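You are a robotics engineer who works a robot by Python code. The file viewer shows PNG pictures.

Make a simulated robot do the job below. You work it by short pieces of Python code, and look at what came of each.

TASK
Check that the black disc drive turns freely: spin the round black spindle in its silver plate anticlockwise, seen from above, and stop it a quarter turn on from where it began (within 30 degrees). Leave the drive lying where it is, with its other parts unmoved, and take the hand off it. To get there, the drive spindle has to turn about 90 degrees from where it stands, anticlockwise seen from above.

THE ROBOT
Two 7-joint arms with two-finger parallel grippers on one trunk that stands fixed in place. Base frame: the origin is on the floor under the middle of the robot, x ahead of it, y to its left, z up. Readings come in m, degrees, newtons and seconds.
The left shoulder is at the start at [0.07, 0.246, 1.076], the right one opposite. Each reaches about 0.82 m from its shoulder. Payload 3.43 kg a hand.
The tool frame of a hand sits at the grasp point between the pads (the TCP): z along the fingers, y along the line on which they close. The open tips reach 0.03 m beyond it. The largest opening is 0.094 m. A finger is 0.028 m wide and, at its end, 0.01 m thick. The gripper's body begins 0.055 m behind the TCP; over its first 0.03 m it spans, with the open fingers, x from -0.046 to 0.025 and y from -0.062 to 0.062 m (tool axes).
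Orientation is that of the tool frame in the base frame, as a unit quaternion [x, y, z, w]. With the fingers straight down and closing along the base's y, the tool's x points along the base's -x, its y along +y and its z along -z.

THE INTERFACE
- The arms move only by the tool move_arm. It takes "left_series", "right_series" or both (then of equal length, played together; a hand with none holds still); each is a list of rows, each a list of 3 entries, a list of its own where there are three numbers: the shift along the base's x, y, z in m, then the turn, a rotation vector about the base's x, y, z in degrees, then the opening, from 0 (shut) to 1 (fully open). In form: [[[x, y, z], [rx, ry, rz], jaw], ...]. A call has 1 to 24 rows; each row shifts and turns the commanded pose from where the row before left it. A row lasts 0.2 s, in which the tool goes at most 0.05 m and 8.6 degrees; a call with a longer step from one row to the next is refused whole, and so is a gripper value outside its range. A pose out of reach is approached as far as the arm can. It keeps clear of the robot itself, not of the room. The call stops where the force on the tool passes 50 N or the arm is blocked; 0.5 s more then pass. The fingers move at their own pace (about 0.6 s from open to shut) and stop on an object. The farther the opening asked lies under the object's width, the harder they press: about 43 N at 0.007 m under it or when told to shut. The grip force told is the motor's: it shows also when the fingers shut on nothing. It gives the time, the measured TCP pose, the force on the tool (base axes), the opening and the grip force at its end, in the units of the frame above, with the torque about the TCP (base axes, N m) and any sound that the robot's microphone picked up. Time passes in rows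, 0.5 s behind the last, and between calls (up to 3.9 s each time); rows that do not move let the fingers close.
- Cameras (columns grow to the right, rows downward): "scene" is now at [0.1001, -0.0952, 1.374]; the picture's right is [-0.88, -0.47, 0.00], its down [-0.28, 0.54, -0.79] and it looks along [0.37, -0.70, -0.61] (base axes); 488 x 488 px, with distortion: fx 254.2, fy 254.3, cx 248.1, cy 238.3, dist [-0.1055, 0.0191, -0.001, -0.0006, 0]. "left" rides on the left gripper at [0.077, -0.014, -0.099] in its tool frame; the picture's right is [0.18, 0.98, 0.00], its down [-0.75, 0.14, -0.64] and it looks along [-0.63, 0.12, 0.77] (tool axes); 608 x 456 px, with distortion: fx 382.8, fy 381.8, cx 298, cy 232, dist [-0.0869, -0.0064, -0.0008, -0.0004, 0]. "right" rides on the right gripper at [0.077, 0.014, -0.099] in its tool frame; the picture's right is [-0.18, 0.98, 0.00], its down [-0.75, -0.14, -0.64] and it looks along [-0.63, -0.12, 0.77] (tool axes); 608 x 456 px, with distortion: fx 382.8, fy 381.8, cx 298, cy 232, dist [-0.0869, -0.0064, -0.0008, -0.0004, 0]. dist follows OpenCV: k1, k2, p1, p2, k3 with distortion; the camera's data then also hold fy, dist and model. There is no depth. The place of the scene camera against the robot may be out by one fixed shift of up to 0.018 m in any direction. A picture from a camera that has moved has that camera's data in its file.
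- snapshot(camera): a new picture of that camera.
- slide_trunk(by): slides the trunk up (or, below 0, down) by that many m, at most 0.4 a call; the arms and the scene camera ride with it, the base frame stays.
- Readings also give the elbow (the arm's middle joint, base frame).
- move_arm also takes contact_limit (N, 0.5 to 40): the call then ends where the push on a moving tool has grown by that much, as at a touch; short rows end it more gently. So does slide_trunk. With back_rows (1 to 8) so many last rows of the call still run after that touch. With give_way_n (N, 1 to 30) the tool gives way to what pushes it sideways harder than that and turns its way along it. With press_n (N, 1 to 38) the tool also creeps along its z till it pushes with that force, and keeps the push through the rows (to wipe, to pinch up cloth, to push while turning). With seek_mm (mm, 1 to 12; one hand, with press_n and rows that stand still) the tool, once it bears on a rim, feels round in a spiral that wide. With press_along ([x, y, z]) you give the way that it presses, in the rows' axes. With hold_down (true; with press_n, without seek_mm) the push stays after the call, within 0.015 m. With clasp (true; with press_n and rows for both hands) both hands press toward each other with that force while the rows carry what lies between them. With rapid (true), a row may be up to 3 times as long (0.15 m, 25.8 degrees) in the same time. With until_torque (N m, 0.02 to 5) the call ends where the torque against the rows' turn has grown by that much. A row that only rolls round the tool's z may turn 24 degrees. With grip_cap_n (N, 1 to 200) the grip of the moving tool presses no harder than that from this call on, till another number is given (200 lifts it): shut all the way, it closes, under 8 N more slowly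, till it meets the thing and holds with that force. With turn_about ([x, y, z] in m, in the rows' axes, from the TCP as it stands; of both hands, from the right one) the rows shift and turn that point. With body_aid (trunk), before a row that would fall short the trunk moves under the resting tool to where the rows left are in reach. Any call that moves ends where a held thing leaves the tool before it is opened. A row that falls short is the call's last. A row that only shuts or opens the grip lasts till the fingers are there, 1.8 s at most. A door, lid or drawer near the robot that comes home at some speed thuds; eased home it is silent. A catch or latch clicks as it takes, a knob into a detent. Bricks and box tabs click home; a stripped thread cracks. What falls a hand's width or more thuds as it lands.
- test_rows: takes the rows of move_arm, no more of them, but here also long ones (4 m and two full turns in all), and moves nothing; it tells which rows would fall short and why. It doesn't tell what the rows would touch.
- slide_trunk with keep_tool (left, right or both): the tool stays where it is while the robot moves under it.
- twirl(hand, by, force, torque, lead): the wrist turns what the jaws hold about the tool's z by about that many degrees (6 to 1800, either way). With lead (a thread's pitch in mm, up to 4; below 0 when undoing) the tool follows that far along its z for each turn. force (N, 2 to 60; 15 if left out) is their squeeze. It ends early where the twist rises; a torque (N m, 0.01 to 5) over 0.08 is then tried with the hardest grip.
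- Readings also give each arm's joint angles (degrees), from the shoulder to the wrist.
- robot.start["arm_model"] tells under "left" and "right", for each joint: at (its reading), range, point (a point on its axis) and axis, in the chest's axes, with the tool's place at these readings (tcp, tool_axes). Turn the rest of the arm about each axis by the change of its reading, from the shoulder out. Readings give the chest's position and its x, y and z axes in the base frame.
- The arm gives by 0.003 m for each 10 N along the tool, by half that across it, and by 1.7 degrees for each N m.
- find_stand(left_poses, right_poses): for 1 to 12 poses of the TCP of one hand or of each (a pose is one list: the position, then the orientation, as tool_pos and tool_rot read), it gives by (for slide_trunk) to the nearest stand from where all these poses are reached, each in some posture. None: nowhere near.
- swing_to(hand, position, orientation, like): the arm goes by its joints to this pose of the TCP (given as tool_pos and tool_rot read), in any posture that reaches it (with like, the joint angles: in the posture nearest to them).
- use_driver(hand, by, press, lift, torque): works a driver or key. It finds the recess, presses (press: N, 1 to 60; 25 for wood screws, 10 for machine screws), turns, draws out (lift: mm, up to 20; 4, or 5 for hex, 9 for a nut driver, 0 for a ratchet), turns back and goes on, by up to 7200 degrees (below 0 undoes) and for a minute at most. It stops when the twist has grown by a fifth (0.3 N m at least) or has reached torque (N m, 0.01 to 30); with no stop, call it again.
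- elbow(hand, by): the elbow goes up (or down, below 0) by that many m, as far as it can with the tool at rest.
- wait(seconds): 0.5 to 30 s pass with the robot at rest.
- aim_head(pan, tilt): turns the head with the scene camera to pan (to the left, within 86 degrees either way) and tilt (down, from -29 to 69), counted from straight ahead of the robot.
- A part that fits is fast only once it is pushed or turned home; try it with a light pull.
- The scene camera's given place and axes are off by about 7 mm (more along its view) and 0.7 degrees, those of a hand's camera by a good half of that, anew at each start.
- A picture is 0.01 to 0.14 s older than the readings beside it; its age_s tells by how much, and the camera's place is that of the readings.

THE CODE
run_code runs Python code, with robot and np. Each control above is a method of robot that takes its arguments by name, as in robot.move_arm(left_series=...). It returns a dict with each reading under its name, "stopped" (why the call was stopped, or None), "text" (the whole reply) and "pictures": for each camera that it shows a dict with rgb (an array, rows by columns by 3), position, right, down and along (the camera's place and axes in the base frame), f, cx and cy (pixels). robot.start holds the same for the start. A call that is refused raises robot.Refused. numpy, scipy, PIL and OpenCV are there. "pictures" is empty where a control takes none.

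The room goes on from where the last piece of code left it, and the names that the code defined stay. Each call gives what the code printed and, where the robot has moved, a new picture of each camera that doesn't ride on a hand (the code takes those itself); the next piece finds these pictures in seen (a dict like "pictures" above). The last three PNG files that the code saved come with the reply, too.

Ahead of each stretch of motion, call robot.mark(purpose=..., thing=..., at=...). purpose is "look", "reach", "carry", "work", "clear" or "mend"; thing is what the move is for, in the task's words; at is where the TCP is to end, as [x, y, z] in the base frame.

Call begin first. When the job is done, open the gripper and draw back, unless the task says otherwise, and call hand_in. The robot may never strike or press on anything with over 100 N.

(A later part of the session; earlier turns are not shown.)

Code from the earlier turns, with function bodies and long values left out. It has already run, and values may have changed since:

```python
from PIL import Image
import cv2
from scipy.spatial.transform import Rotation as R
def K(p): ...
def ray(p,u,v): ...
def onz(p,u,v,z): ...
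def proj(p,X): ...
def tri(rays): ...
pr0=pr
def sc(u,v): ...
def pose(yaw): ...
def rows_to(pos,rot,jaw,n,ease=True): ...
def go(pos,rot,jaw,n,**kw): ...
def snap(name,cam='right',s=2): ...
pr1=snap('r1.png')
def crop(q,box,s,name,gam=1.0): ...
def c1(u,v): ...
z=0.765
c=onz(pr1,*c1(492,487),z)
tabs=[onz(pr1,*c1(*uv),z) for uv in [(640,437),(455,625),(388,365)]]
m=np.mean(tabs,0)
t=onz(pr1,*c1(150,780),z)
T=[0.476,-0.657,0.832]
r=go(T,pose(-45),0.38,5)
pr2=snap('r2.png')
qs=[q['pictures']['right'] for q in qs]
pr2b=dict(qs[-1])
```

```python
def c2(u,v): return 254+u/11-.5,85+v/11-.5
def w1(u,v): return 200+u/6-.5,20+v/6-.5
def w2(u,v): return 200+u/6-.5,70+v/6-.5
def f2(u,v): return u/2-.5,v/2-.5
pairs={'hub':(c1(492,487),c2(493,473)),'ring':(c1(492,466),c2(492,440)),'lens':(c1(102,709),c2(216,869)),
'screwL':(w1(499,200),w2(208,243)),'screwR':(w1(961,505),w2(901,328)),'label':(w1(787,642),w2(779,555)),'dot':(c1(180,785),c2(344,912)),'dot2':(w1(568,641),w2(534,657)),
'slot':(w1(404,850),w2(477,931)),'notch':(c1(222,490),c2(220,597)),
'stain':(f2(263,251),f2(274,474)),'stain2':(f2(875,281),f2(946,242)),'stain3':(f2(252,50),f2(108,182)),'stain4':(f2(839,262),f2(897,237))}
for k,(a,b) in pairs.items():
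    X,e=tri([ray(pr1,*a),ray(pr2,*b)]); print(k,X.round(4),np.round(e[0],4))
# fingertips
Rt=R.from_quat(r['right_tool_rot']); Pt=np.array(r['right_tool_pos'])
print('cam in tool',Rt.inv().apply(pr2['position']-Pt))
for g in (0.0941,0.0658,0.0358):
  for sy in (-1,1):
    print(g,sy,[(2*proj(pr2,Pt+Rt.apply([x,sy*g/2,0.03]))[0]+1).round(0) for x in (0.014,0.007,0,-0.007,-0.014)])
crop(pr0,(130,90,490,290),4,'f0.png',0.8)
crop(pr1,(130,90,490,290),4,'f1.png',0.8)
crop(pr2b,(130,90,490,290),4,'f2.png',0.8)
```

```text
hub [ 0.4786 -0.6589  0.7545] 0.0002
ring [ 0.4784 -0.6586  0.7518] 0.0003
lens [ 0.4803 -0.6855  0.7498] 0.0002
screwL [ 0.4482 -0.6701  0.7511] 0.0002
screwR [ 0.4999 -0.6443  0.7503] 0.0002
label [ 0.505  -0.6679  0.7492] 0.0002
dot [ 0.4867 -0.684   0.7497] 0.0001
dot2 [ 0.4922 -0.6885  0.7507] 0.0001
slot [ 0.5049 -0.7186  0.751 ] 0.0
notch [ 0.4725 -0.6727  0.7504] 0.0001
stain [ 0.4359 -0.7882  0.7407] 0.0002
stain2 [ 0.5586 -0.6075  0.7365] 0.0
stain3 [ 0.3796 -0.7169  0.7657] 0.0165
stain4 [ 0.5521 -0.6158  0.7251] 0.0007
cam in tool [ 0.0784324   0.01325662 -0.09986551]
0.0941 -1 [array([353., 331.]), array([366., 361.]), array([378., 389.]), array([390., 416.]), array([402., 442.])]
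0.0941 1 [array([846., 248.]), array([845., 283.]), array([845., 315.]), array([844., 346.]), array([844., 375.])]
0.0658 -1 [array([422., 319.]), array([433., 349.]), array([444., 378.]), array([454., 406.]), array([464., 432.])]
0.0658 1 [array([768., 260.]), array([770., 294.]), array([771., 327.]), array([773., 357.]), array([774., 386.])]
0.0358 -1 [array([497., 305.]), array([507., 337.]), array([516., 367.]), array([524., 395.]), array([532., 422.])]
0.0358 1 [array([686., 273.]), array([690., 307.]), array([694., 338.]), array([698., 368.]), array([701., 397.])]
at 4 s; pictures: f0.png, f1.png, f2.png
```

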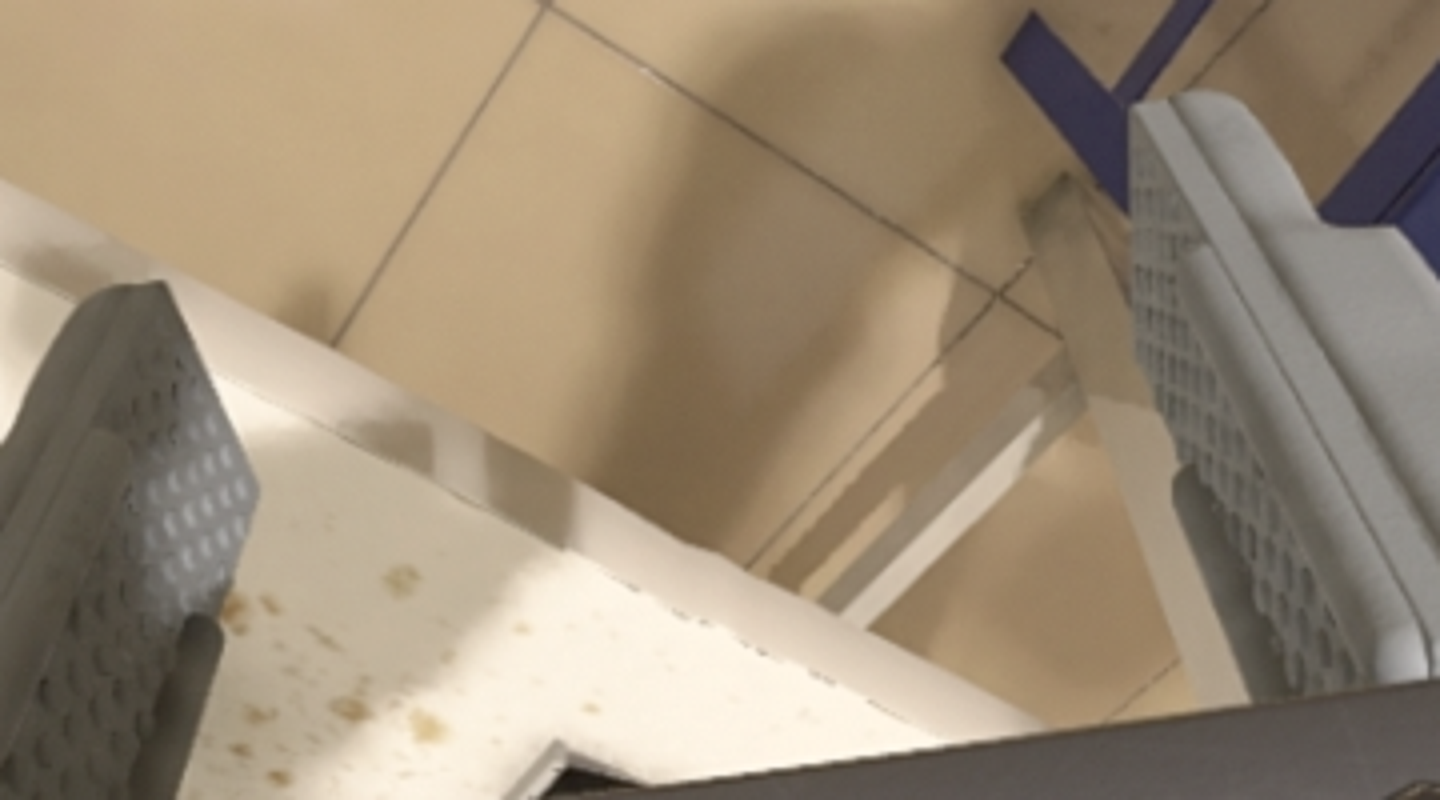

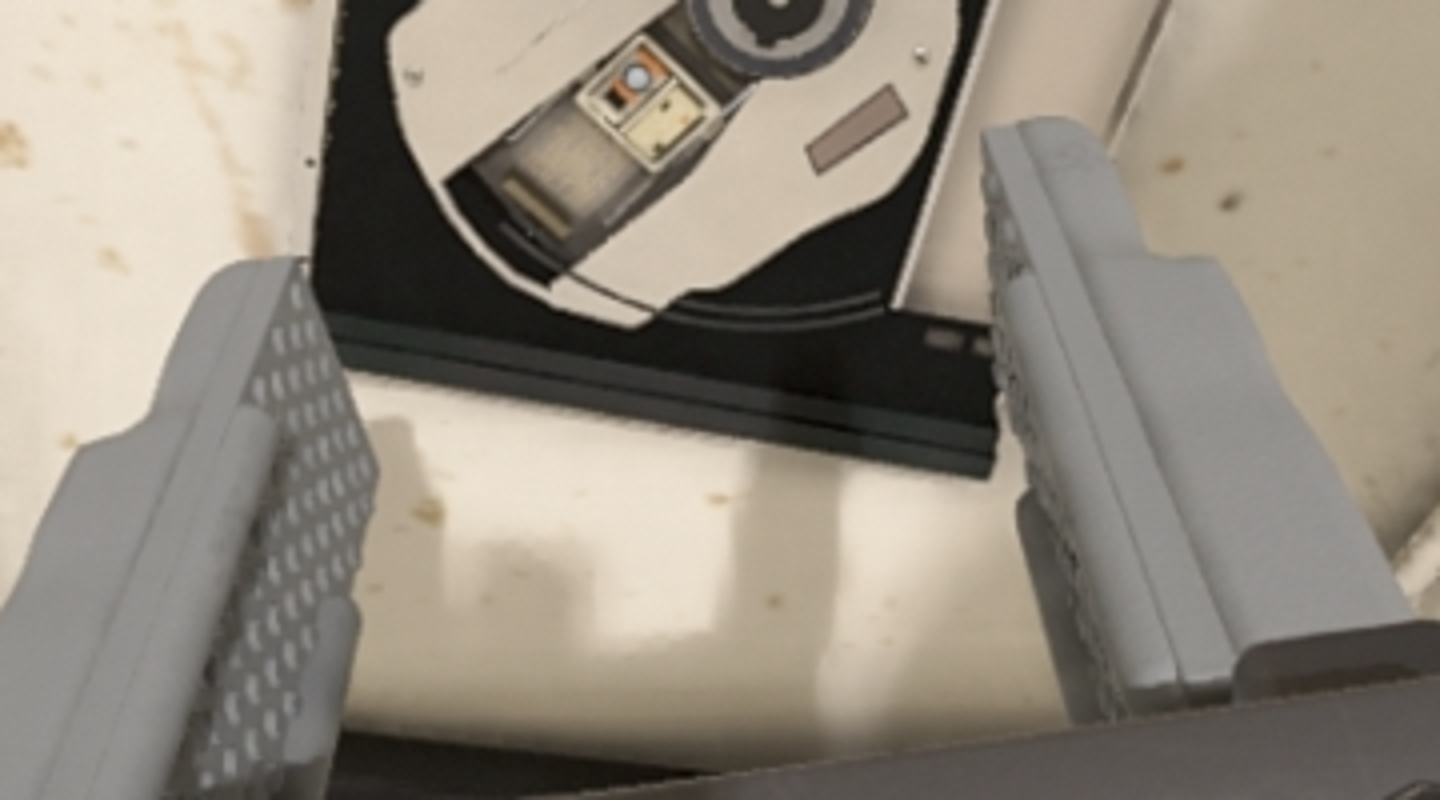

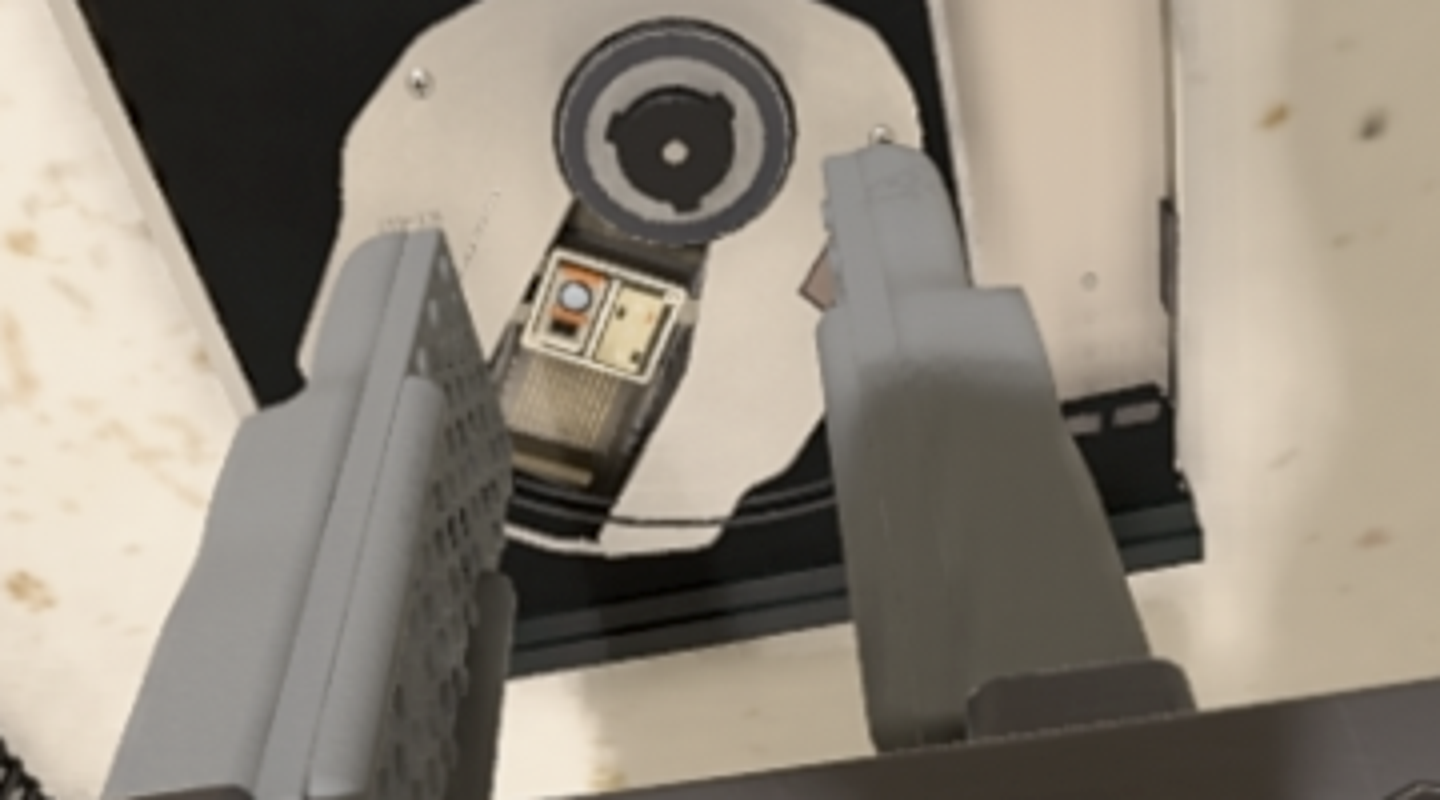

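```python
from scipy.optimize import least_squares
def ff(u,v): return 130+u/4-.5,90+v/4-.5
tips=[(0.0941,-1,1,ff(163,281)),(0.0941,-1,-1,ff(259,489)),(0.0941,1,1,ff(1131,105)),
(0.0658,-1,1,ff(302,257)),(0.0658,-1,-1,ff(380,470)),(0.0658,1,1,ff(981,131)),
(0.0358,-1,1,ff(441,229)),(0.0358,-1,-1,ff(511,447)),(0.0358,1,1,ff(824,157))]
def camR(q): return R.from_matrix(np.stack([q['right'],q['down'],q['along']],1))
def corr(q,x):
    Rc=camR(q); M=(Rc*R.from_rotvec(x[3:6])).as_matrix()
    o=dict(q); o.update(position=q['position']+Rc.apply(x[:3]),right=M[:,0],down=M[:,1],along=M[:,2]); return o
good={k:v for k,v in pairs.items() if k not in('stain3','stain4')}
obs={k:[(pr1,a),(pr2,b)] for k,(a,b) in good.items()}
obs['stain2']=[(pr1,ff(1229,202)),(pr2,ff(1371,125))]
obs['stain4']=[(pr1,ff(1171,164)),(pr2,ff(1273,116))]
obs['stainA']=[(pr1,f2(252,50)),(pr2,f2(161,299))]
obs['stainB']=[(pr0,ff(427,725)),(pr2,f2(160,144))]
obs['stainC']=[(pr0,ff(350,708)),(pr2,f2(108,182))]
obs['stainD']=[(pr0,ff(591,708)),(pr2,f2(215,105))]
obs['corner']=[(pr0,ff(560,741)),(pr2,f2(232,57))]
for k,v in obs.items():
    X,e=tri([ray(q,*uv) for q,uv in v]); print(k,X.round(4),np.round(e[0],4))
def res(x,use):
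    out=[]
    q=corr(pr2,x)
    for g,sy,sx,uv in tips:
        out+=list((proj(q,Pt+Rt.apply([sx*x[6],sy*(g/2+x[8]),x[7]]))[0]-uv)/0.7)
    for k in use:
        v=obs[k]; cs=[(corr(q,x),uv) for q,uv in v]
        X,e=tri([ray(q,*uv) for q,uv in cs])
        for q,uv in cs: out+=list((proj(q,X)[0]-uv)/0.7)
    out+=list(x[:3]/0.0025)+list(x[3:6]/np.radians(0.35))+[(x[6]-0.0135)/0.001,(x[7]-0.03)/0.0005,x[8]/0.0005]
    return np.array(out)
for use in ([],list(good)):
    s=least_squares(res,np.r_[np.zeros(6),0.014,0.03,0],args=(use,),x_scale=1e-3,diff_step=None)
    x=s.x; print(x[:3].round(4),np.degrees(x[3:6]).round(2),x[6:].round(4),s.cost,(s.fun[:18]*.7).round(1))
    for k in ('hub','ring','lens','screwL','screwR','label','stain','stain2'):
        X,e=tri([ray(corr(q,x),*uv) for q,uv in obs[k]]); print('  ',k,X.round(4),np.round(e[0],4))
```

```text
hub [ 0.4786 -0.6589  0.7545] 0.0002
ring [ 0.4784 -0.6586  0.7518] 0.0003
lens [ 0.4803 -0.6855  0.7498] 0.0002
screwL [ 0.4482 -0.6701  0.7511] 0.0002
screwR [ 0.4999 -0.6443  0.7503] 0.0002
label [ 0.505  -0.6679  0.7492] 0.0002
dot [ 0.4867 -0.684   0.7497] 0.0001
dot2 [ 0.4922 -0.6885  0.7507] 0.0001
slot [ 0.5049 -0.7186  0.751 ] 0.0
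notch [ 0.4725 -0.6727  0.7504] 0.0001
stain [ 0.4359 -0.7882  0.7407] 0.0002
stain2 [ 0.5584 -0.6076  0.7367] 0.0
stain4 [ 0.5452 -0.6146  0.7384] 0.0001
stainA [ 0.3859 -0.744   0.7398] 0.0004
stainB [ 0.3744 -0.6958  0.7437] 0.0015
stainC [ 0.3651 -0.7132  0.7435] 0.0013
stainD [ 0.3827 -0.6656  0.7437] 0.0141
corner [ 0.384  -0.6641  0.7465] 0.0029
[ 0.0027  0.0035 -0.0031] [-0.08  0.02  0.54] [0.0133 0.0302 0.0006] 7.774542814276219 [ 0.2 -0.  -0.2  0.1  0.4  0.3 -1.2 -0.5  0.  -0.2  0.   0.1  0.7 -0.4
  0.6  0.  -0.4  0.5]
   hub [ 0.4802 -0.6559  0.7641] 0.0001
   ring [ 0.48   -0.6556  0.7614] 0.0001
   lens [ 0.4818 -0.6821  0.7589] 0.0002
   screwL [ 0.4506 -0.667   0.7597] 0.0002
   screwR [ 0.5008 -0.6416  0.761 ] 0.0001
   label [ 0.5059 -0.6648  0.7593] 0.0001
   stain [ 0.4379 -0.7836  0.7478] 0.0003
   stain2 [ 0.5562 -0.6064  0.751 ] 0.0001
[ 0.0028  0.0028 -0.003 ] [-0.32 -0.03  0.56] [0.0133 0.0302 0.0005] 8.75001285629338 [ 0.1  0.  -0.2  0.1  0.5  0.2 -1.2 -0.4  0.1 -0.3  0.1  0.1  0.7 -0.3
  0.7 -0.  -0.5  0.5]
   hub [ 0.4804 -0.6562  0.764 ] 0.0
   ring [ 0.4803 -0.6559  0.7614] 0.0
   lens [ 0.4821 -0.6823  0.7589] 0.0
   screwL [ 0.4508 -0.6671  0.7597] 0.0001
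   screwR [ 0.5011 -0.6419  0.7609] 0.0001
   label [ 0.5061 -0.6651  0.7592] 0.0001
   stain [ 0.4381 -0.7834  0.7485] 0.0001
   stain2 [ 0.5568 -0.6068  0.7504] 0.0001
at 4 s; pictures: none, as the robot has not moved
```

```python
s=least_squares(res,np.r_[np.zeros(6),0.014,0.03,0],args=(list(good)+['stain4','stainA','stainB','stainC'],),x_scale=1e-3)
x=s.x; print(x[:3].round(4),np.degrees(x[3:6]).round(2),x[6:].round(4),s.cost)
for k in ('hub','ring','lens','screwL','screwR','label','stain','stain2','stainA','stainB','stainC'):
    X,e=tri([ray(corr(q,x),*uv) for q,uv in obs[k]]); print('  ',k,X.round(4),np.round(e[0],4))
xcal=x.copy(); r2=r
T=[0.4785,-0.6562,0.803]
robot.mark(purpose='reach',thing='drive spindle',at=[0.480,-0.656,0.792])
r3=go(T,pose(-45),0.265,4)
pr3=snap('r3.png')
print({k:v for k,v in pr3.items() if k!='rgb'})
crop(pr3,(230,105,350,225),9,'c3.png',0.6)
```

```text
[ 0.0042  0.0027 -0.0035] [-0.4  -0.52  0.56] [0.0134 0.0302 0.0007] 11.526846998883798
   hub [ 0.4807 -0.6569  0.7625] 0.0
   ring [ 0.4805 -0.6566  0.7598] 0.0001
   lens [ 0.4821 -0.6833  0.7577] 0.0
   screwL [ 0.4507 -0.6677  0.7587] 0.0
   screwR [ 0.5017 -0.6427  0.7589] 0.0001
   label [ 0.5066 -0.6661  0.7575] 0.0001
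   stain [ 0.4371 -0.7845  0.7486] 0.0001
   stain2 [ 0.5588 -0.6075  0.747 ] 0.0001
   stainA [ 0.3882 -0.7402  0.7472] 0.0001
   stainB [ 0.3768 -0.6954  0.748 ] 0.0003
   stainC [ 0.3671 -0.7128  0.7477] 0.0001
clock: 6.2
left_tool_pos: [0.4918, -0.0548, 1.0488]
left_tool_rot: [-0.001, 1.0, 0.0, 0.0]
left_contact_force: [-0.6, 0.4, 0.3]
left_moment: [0.01, -0.03, 0.03]
left_finger_gap: 0.0939
left_gripper_force: 0.1
left_joint angles: [144.7, -10.6, 42.0, 71.2, 10.2, -90.4, 71.5]
left_elbow: [0.25, 0.1752, 1.2938]
right_tool_pos: [0.4794, -0.657, 0.8042]
right_tool_rot: [0.384, 0.923, -0.001, -0.002]
right_contact_force: [1.2, -0.2, 0.1]
right_moment: [0.02, 0.0, 0.03]
right_finger_gap: 0.0241
right_gripper_force: 0.1
right_joint angles: [106.1, 26.8, -46.0, 52.5, 63.4, -74.8, 4.7]
right_elbow: [0.3126, -0.3957, 1.1232]
right joints allow a turn about the tool's z of: [170.0, -210.0]
trunk travel left (down, up): [-0.656, 0.184]
chest position: [0.0011, -0.0005, 1.076]
chest axes: [[1.0, 0.0, -0.0001], [0.0, 1.0, 0.0002], [0.0001, -0.0002, 1.0]]
head pan, tilt: [-62.2, 37.6]
{'position': array([ 0.4355, -0.5929,  0.9044]), 'right': array([ 0.827 ,  0.5621, -0.0028]), 'down': array([ 0.4339, -0.6352,  0.6391]), 'along': array([ 0.3574, -0.5297, -0.7692]), 'f': 382.8, 'cx': 298.0, 'cy': 232.0, 'fy': 381.8, 'dist': array([-0.0869, -0.0064, -0.0008, -0.0004,  0.    ]), 'model': 'radial', 'age_s': 0.018}
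at 6 s; pictures: scene, r3.png, c3.png
```

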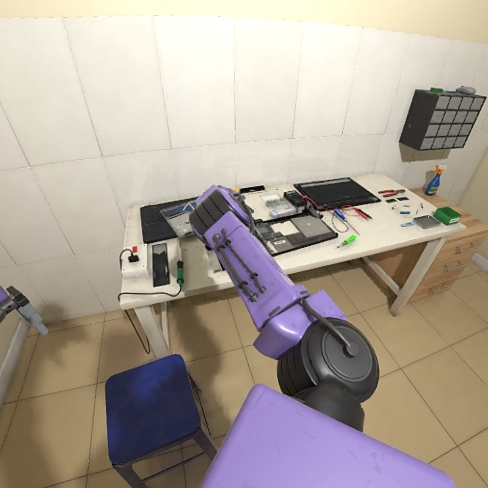

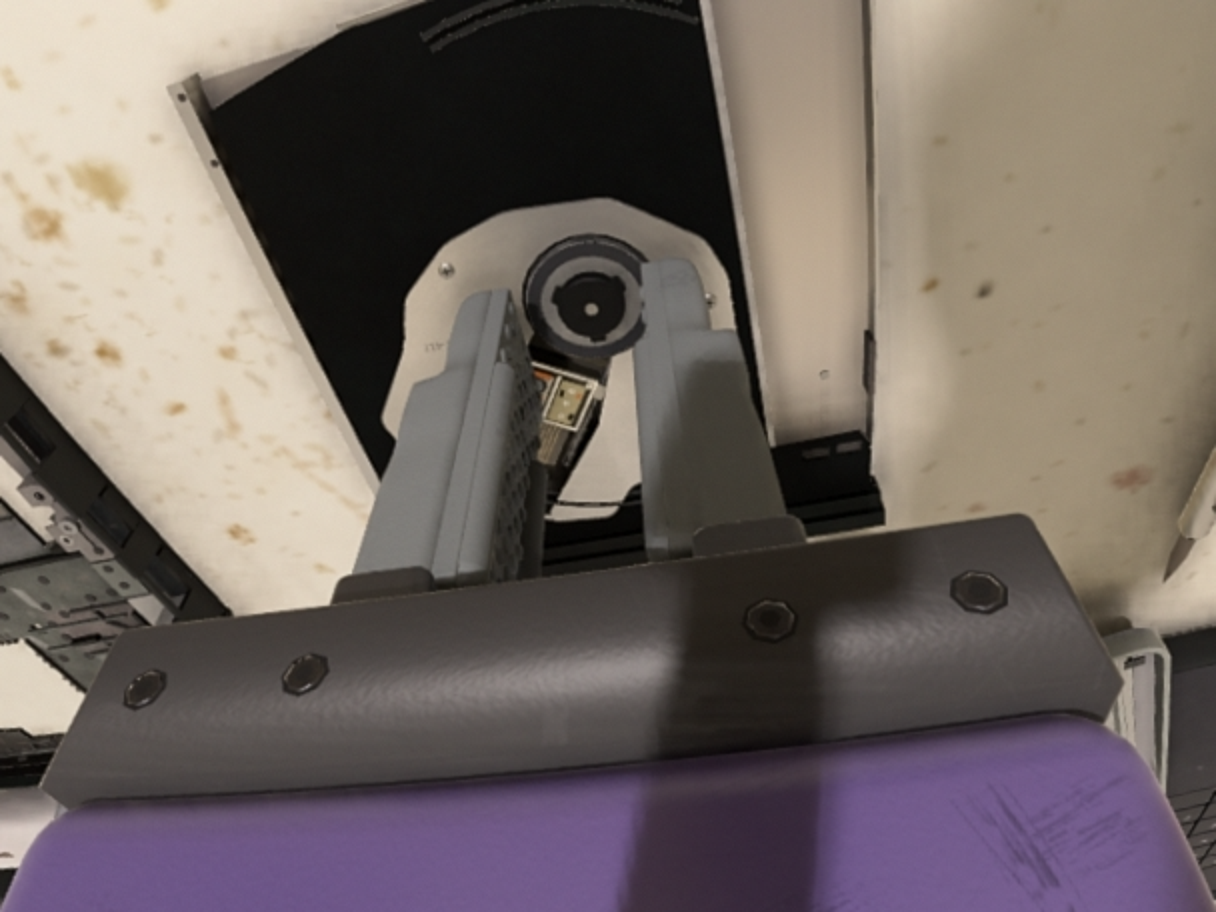

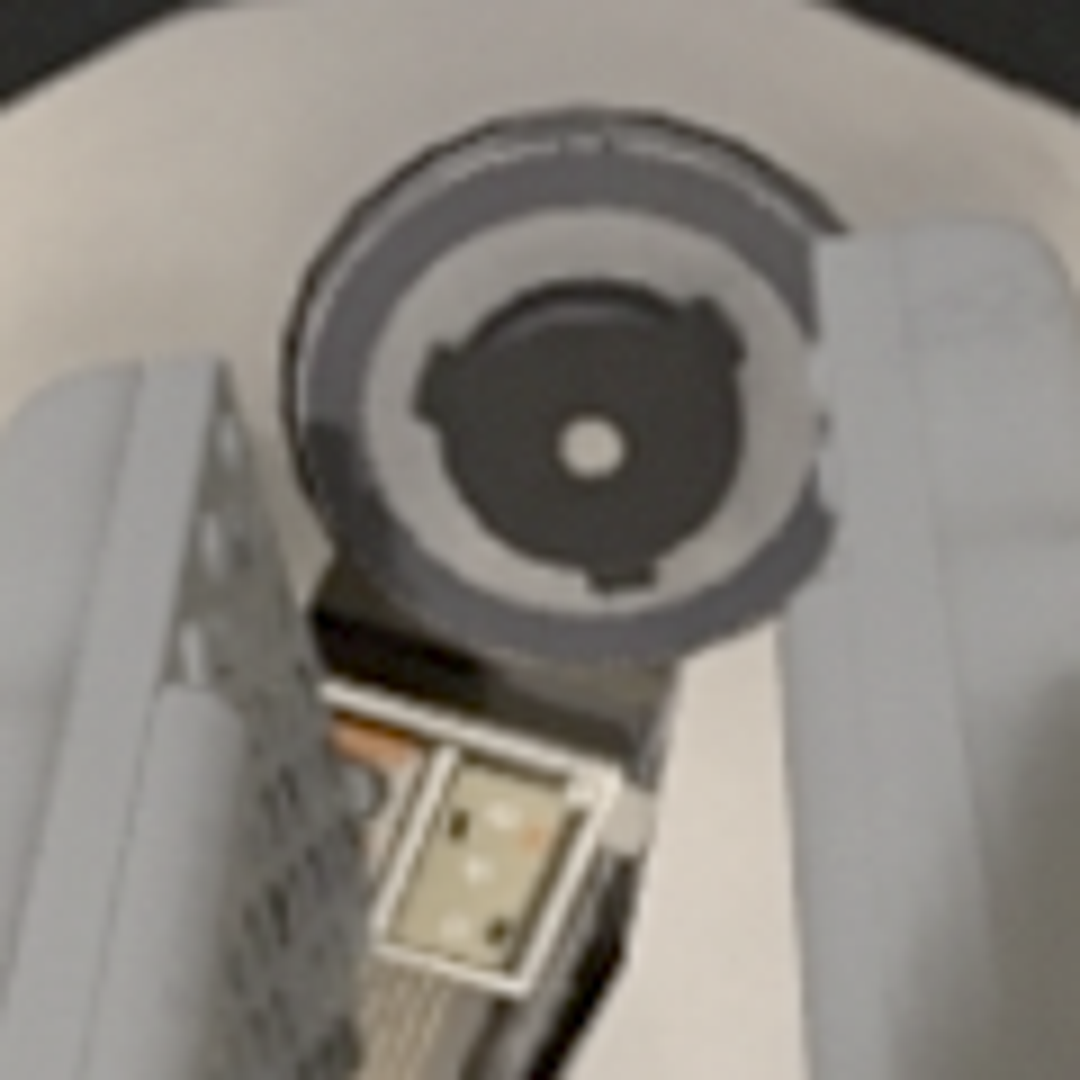

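```python
def c3(u,v): return 230+u/9-.5,105+v/9-.5
obs['hub'].append((pr3,c3(591,447))); obs['ring'].append((pr3,c3(590,413)))
obs['screwL'].append((pr3,f2(447,270))); obs['dot'].append((pr3,c3(459,825))); obs['dot2'].append((pr3,c3(497,932)))
obs['stain'].append((pr3,f2(238,533))); obs['stain2'].append((pr3,f2(984,290))); obs['stain4'].append((pr3,f2(930,285)))
obs['stainA'].append((pr3,f2(108,351))); obs['stainB'].append((pr3,f2(98,180))); obs['stainC'].append((pr3,f2(42,224)))
tips+= [(0.0241,-1,1,c3(220,356)),(0.0241,1,1,c3(812,240))]
s=least_squares(res,xcal,args=(list(good)+['stain4','stainA','stainB','stainC'],),x_scale=1e-3)
x=s.x; xcal=x.copy(); print(x[:3].round(4),np.degrees(x[3:6]).round(2),x[6:].round(4),s.cost)
for k in ('hub','ring','lens','screwL','screwR','label','stain','stain2','stainA','stainB','stainC'):
    X,e=tri([ray(corr(q,x),*uv) for q,uv in obs[k]]); print('  ',k,X.round(4),np.round(e,4))
# tool pose implied by a camera pose (same relation as used in the fit)
Rct=camR(pr2).inv()*Rt; Pct=camR(pr2).inv().apply(Pt-pr2['position'])
def toolof(q): return q['position']+camR(q).apply(Pct), camR(q)*Rct
P3,R3=toolof(pr3); print('tool',P3,'tip mid',P3+R3.apply([0,0,0.03]))
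hub,_=tri([ray(corr(q,x),*uv) for q,uv in obs['hub']])
for z in (hub[2]-0.0015,hub[2],hub[2]+0.0015):
    h=onz(corr(pr3,x),*c3(591,447),z); print(h.round(4),'in tool',R3.inv().apply(h-P3).round(4))
def topview(q,c,z,name,half=0.03,n=900,gam=0.6):
    q=corr(q,xcal); t=np.linspace(-half,half,n)
    X,Y=np.meshgrid(c[0]+t,c[1]-t)
    uv=proj(q,np.stack([X.ravel(),Y.ravel(),np.full(X.size,z)],1)).reshape(n,n,2).astype(np.float32)
    a=cv2.remap(q['rgb'],uv[...,0],uv[...,1],cv2.INTER_CUBIC)
    a=(255*(a/255.)**gam).astype(np.uint8)
    if name: Image.fromarray(a).save(name)
    return a
_=topview(pr2b,hub,hub[2]-0.001,'t2.png')
```

```text
[ 0.0034  0.0016 -0.0043] [-0.86 -0.23  0.69] [0.0135 0.0302 0.0008] 28.308515489221822
   hub [ 0.4805 -0.6562  0.7654] [0.0002 0.0004 0.0003]
   ring [ 0.4803 -0.656   0.7628] [0.0002 0.0005 0.0003]
   lens [ 0.4823 -0.6827  0.7594] [0.0002 0.0002]
   screwL [ 0.4511 -0.6672  0.7608] [0.0001 0.0004 0.0005]
   screwR [ 0.5018 -0.6423  0.7606] [0.0003 0.0003]
   label [ 0.5067 -0.6656  0.7593] [0.0003 0.0003]
   stain [ 0.4375 -0.7818  0.7524] [0.0001 0.0005 0.0004]
   stain2 [ 0.5572 -0.6074  0.7517] [0.0003 0.0005 0.0003]
   stainA [ 0.3894 -0.7387  0.7499] [0.0001 0.0005 0.0005]
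   stainB [ 0.3779 -0.6945  0.7498] [0.0003 0.0002 0.0002]
   stainC [ 0.3682 -0.712   0.7495] [0.0002 0.0003 0.0004]
tool [ 0.48092759 -0.65787938  0.80432745] tip mid [ 0.48081825 -0.65786055  0.77432766]
[ 0.481  -0.6572  0.7639] in tool [0.0003 0.0006 0.0404]
[ 0.4806 -0.6565  0.7654] in tool [0.0011 0.0008 0.0389]
[ 0.4801 -0.6558  0.7669] in tool [0.0019 0.001  0.0374]
at 6 s; pictures: t2.png
```

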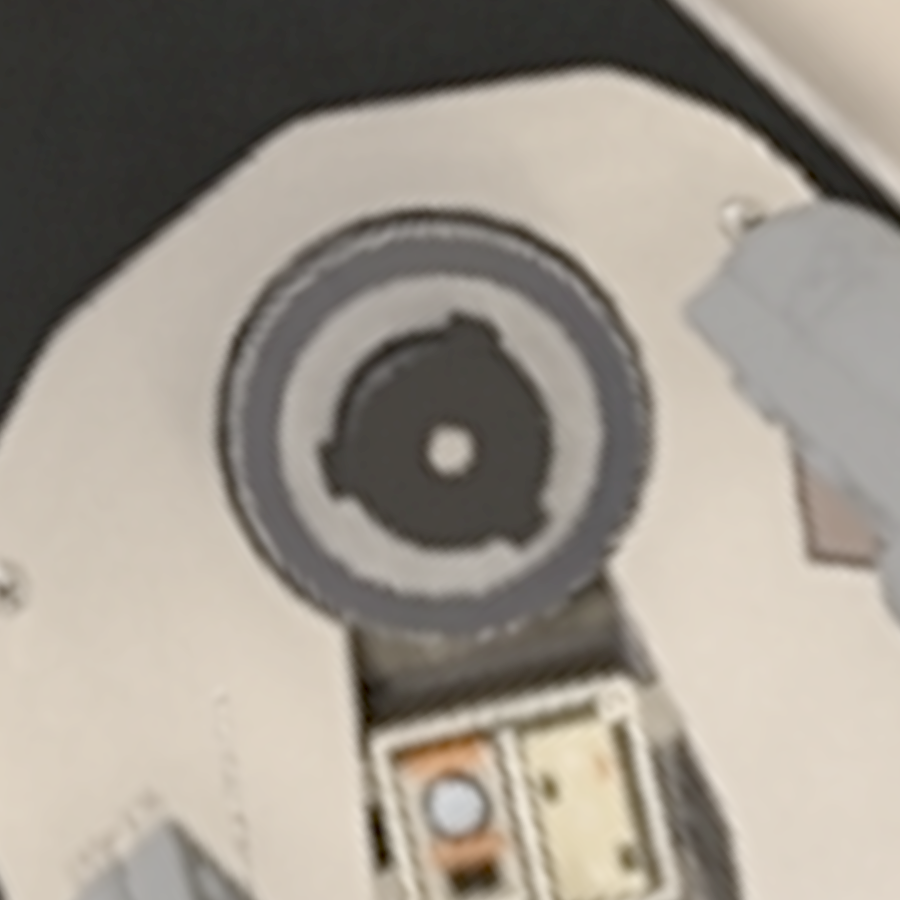

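```python
robot.mark(purpose='reach',thing='drive spindle',at=[0.480,-0.656,0.792])
j=0.265
rows=[[[0,0.0004,-0.0035],[0,0,0],j],[[0,0.0004,-0.0025],[0,0,0],j],[[0,0,-0.0015],[0,0,0],j]]+[[[0,0,-0.0007],[0,0,0],j]]*13
r4=robot.move_arm(right_series=rows,contact_limit=2.5)
def show(r):
    print('stopped',r['stopped'])
    print('\n'.join(l for l in r['text'].split('\n') if not l.startswith(('left','chest','head','trunk'))))
show(r4)
pr4=snap('r4.png'); print(toolof(pr4)[0])
crop(pr4,(230,115,350,235),9,'c4.png',0.6)
```

```text
stopped stopped in row 15 (right hand): the force on the tool changed by as much as was asked; the commanded pose now lies on the row's line, as far along as the tool got
clock: 9.6
right_tool_pos: [0.479, -0.6541, 0.7905]
right_tool_rot: [0.384, 0.923, 0.0, -0.002]
right_contact_force: [-0.1, 0.0, 1.3]
right_moment: [-0.01, 0.02, 0.01]
right_finger_gap: 0.0241
right_gripper_force: 0.0
right_joint angles: [104.8, 26.9, -45.0, 52.9, 63.2, -73.0, 3.8]
right_elbow: [0.3155, -0.3971, 1.1204]
right joints allow a turn about the tool's z of: [170.0, -210.0]
stopped in row 15 (right hand): the force on the tool changed by as much as was asked; the commanded pose now lies on the row's line, as far along as the tool got
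[ 0.47917536 -0.65549167  0.78960266]
at 10 s; pictures: scene, r4.png, c4.png
```

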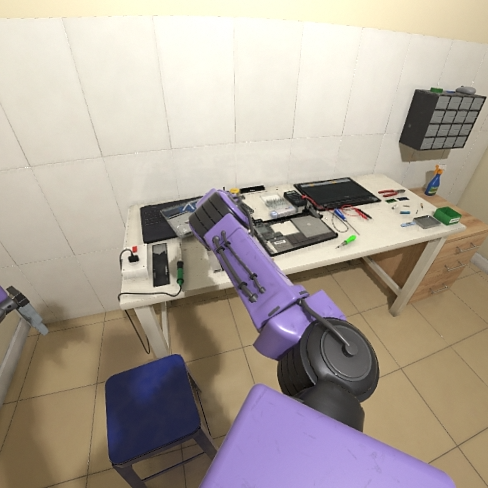

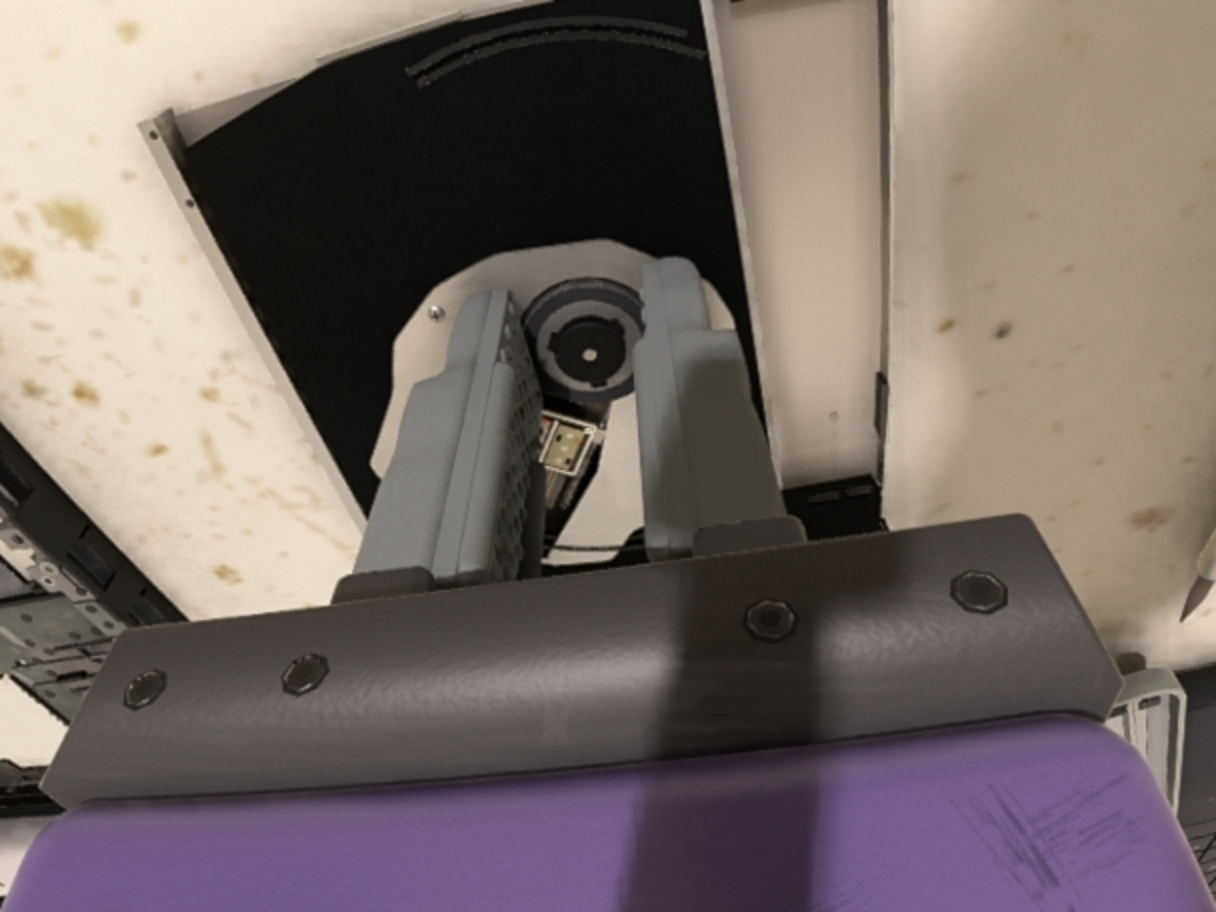

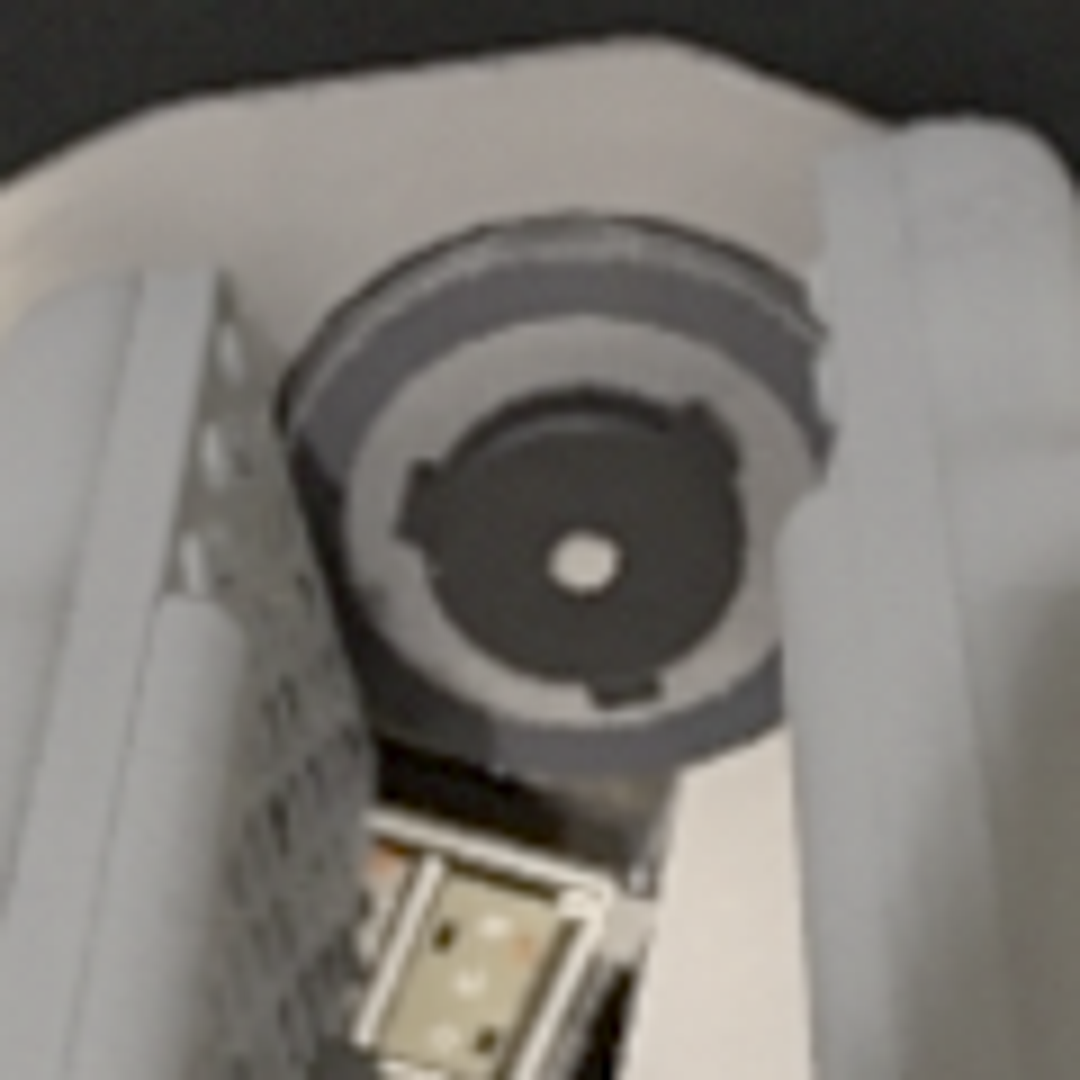

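```python
def c4(u,v): return 230+u/9-.5,115+v/9-.5
def intool(q,uv,zt):
    P,Rr=toolof(q); o,d=ray(corr(q,xcal),*uv); o=Rr.inv().apply(o-P); d=Rr.inv().apply(d)
    return o+d*(zt-o[2])/d[2]
pts=np.array([intool(pr4,c4(*uv),0.0302) for uv in [(585,314),(345,510),(590,729),(400,385),(760,375),(820,460),(750,675),(420,660)]])[:,:2]
def circ(pts):
    A=np.c_[2*pts,np.ones(len(pts))]; s=np.linalg.lstsq(A,(pts**2).sum(1),rcond=None)[0]; return s[:2],np.sqrt(s[2]+s[:2]@s[:2])
print(circ(pts))
for zt in (0.026,0.027,0.028): print(intool(pr4,c4(584,562),zt))
for uv in [(415,465),(400,535),(700,403),(740,450),(595,705),(660,697)]: print(intool(pr4,c4(*uv),0.028))
```

```text
(array([-2.77896156e-03, -7.48979365e-05]), np.float64(0.01101914346795029))
[-0.00188219 -0.00010338  0.026     ]
[-0.00250592 -0.00023374  0.027     ]
[-0.00312965 -0.0003641   0.028     ]
[ 0.00330762 -0.00666834  0.028     ]
[-9.37634902e-05 -8.16562063e-03  2.80000000e-02]
[0.00389939 0.00623886 0.028     ]
[0.00122647 0.00754243 0.028     ]
[-0.01092702 -0.00143685  0.028     ]
[-0.01107987  0.00161492  0.028     ]
at 10 s; pictures: none, as the robot has not moved
```

```python
robot.mark(purpose='reach',thing='drive spindle',at=[0.4807,-0.6565,0.791])
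rows=[[[0.0005,-0.0006,0.0006],[0,0,0],0.265],[[0.001,-0.0011,0],[0,0,0],0.265],[[0,0,0],[0,0,0],0.0],[[0,0,0],[0,0,0],0.0],[[0,0,0],[0,0,0],0.0]]
r5=robot.move_arm(right_series=rows,grip_cap_n=7)
show(r5)
pr5=snap('r5.png'); print(toolof(pr5)[0])
crop(pr5,(230,115,350,235),9,'c5.png',0.6)
```

```text
stopped None
clock: 11.2
right_tool_pos: [0.4793, -0.6564, 0.791]
right_tool_rot: [0.383, 0.924, -0.002, 0.001]
right_contact_force: [0.0, 1.1, 0.5]
right_mean force: [-0.18, 0.51, 0.81]
right_moment: [0.03, -0.02, 0.0]
right_finger_gap: 0.0143
right_gripper_force: 8.1
right_joint angles: [104.6, 27.1, -45.0, 52.3, 63.2, -72.8, 3.9]
right_elbow: [0.3198, -0.3953, 1.1155]
right joints allow a turn about the tool's z of: [170.0, -210.0]
[ 0.48074998 -0.65713803  0.7897125 ]
at 11 s; pictures: scene, r5.png, c5.png
```

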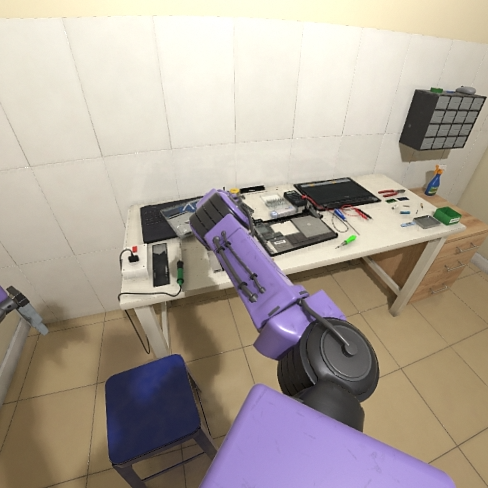

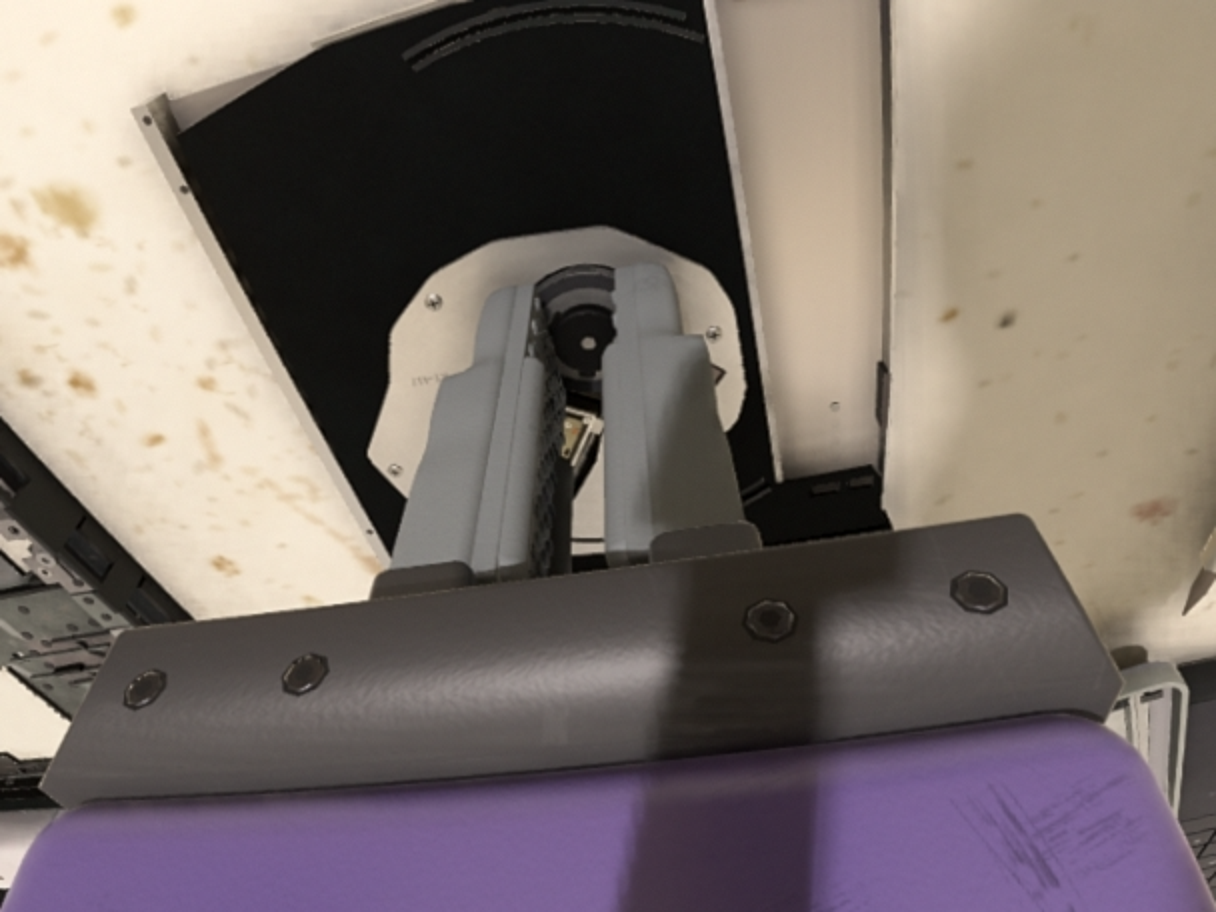

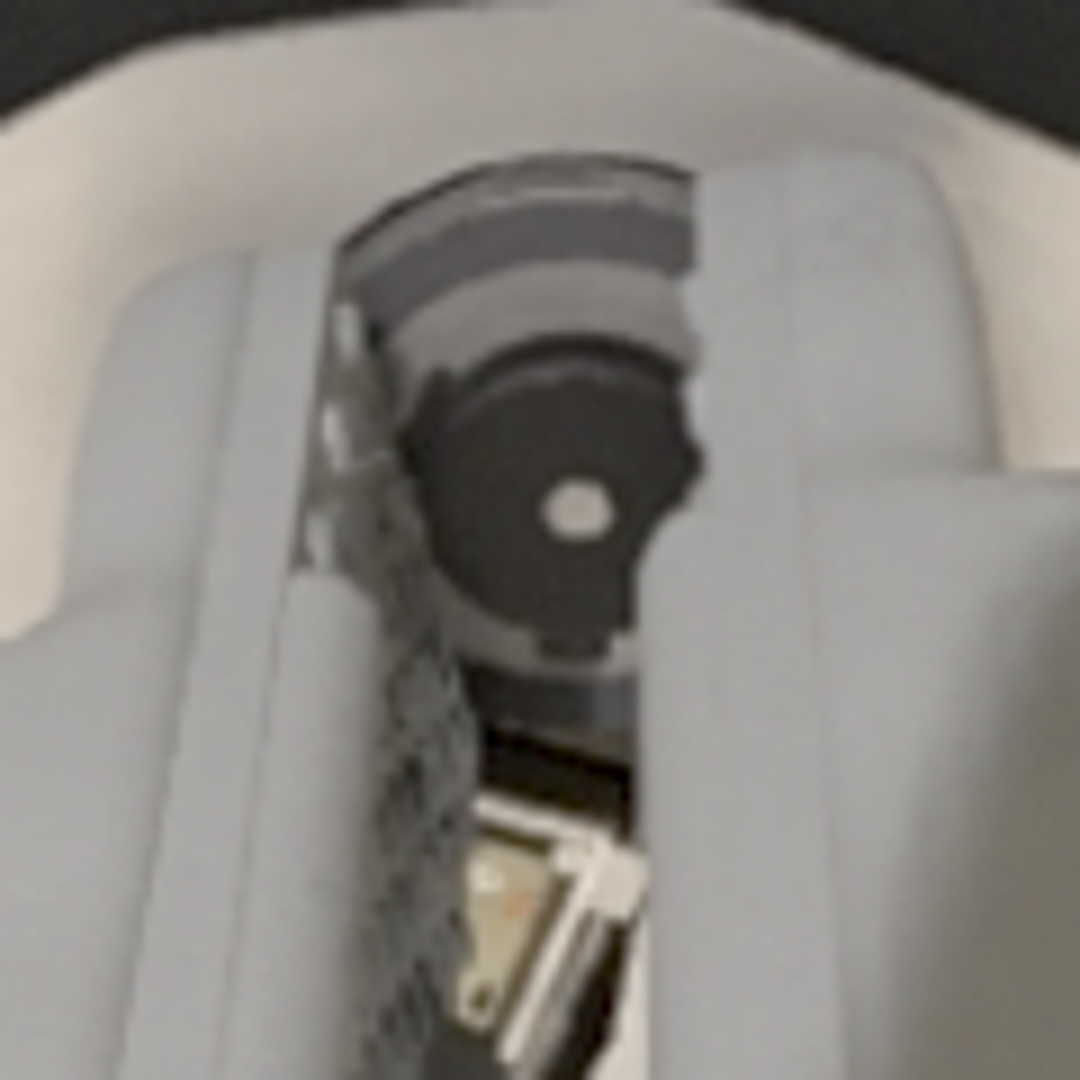

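```python
def tabang(q,cuv,tuv):
    P,Rr=toolof(q); d=Rr.apply(intool(q,tuv,0.028)-intool(q,cuv,0.027)); return np.degrees(np.arctan2(d[1],d[0]))
print('before',tabang(pr4,c4(584,562),c4(628,701)),'gripped',tabang(pr5,c4(579,510),c4(573,657)),intool(pr5,c4(579,510),0.027))
robot.mark(purpose='work',thing='drive spindle',at=[0.480,-0.6565,0.791])
r6=robot.move_arm(right_series=[[[0,0,0],[0,0,a],0.0] for a in (4,6,6,6)],contact_limit=10)
show(r6)
pr6=snap('r6.png'); print(toolof(pr6)[0])
crop(pr6,(230,115,350,235),9,'c6.png',0.6)
Image.fromarray(np.hstack([topview(q,hub,0.758,None,half=0.12,n=700) for q in (pr5,pr6)])).save('t6.png')
```

```text
before -42.94270639283294 gripped -58.69812530774696 [2.00502107e-04 9.40690245e-05 2.70000000e-02]
stopped None
clock: 13.3
right_tool_pos: [0.4792, -0.6554, 0.7922]
right_tool_rot: [0.199, 0.98, -0.001, 0.001]
right_contact_force: [-0.7, -0.4, 0.5]
right_moment: [0.04, 0.0, -0.01]
right_finger_gap: 0.0143
right_gripper_force: 9.1
right_joint angles: [106.1, 28.1, -42.7, 52.6, 59.2, -71.8, -17.4]
right_elbow: [0.3131, -0.4001, 1.1212]
right joints allow a turn about the tool's z of: [190.0, -190.0]
[ 0.48132723 -0.6566323   0.79116071]
at 13 s; pictures: scene, r6.png, c6.png, t6.png
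```

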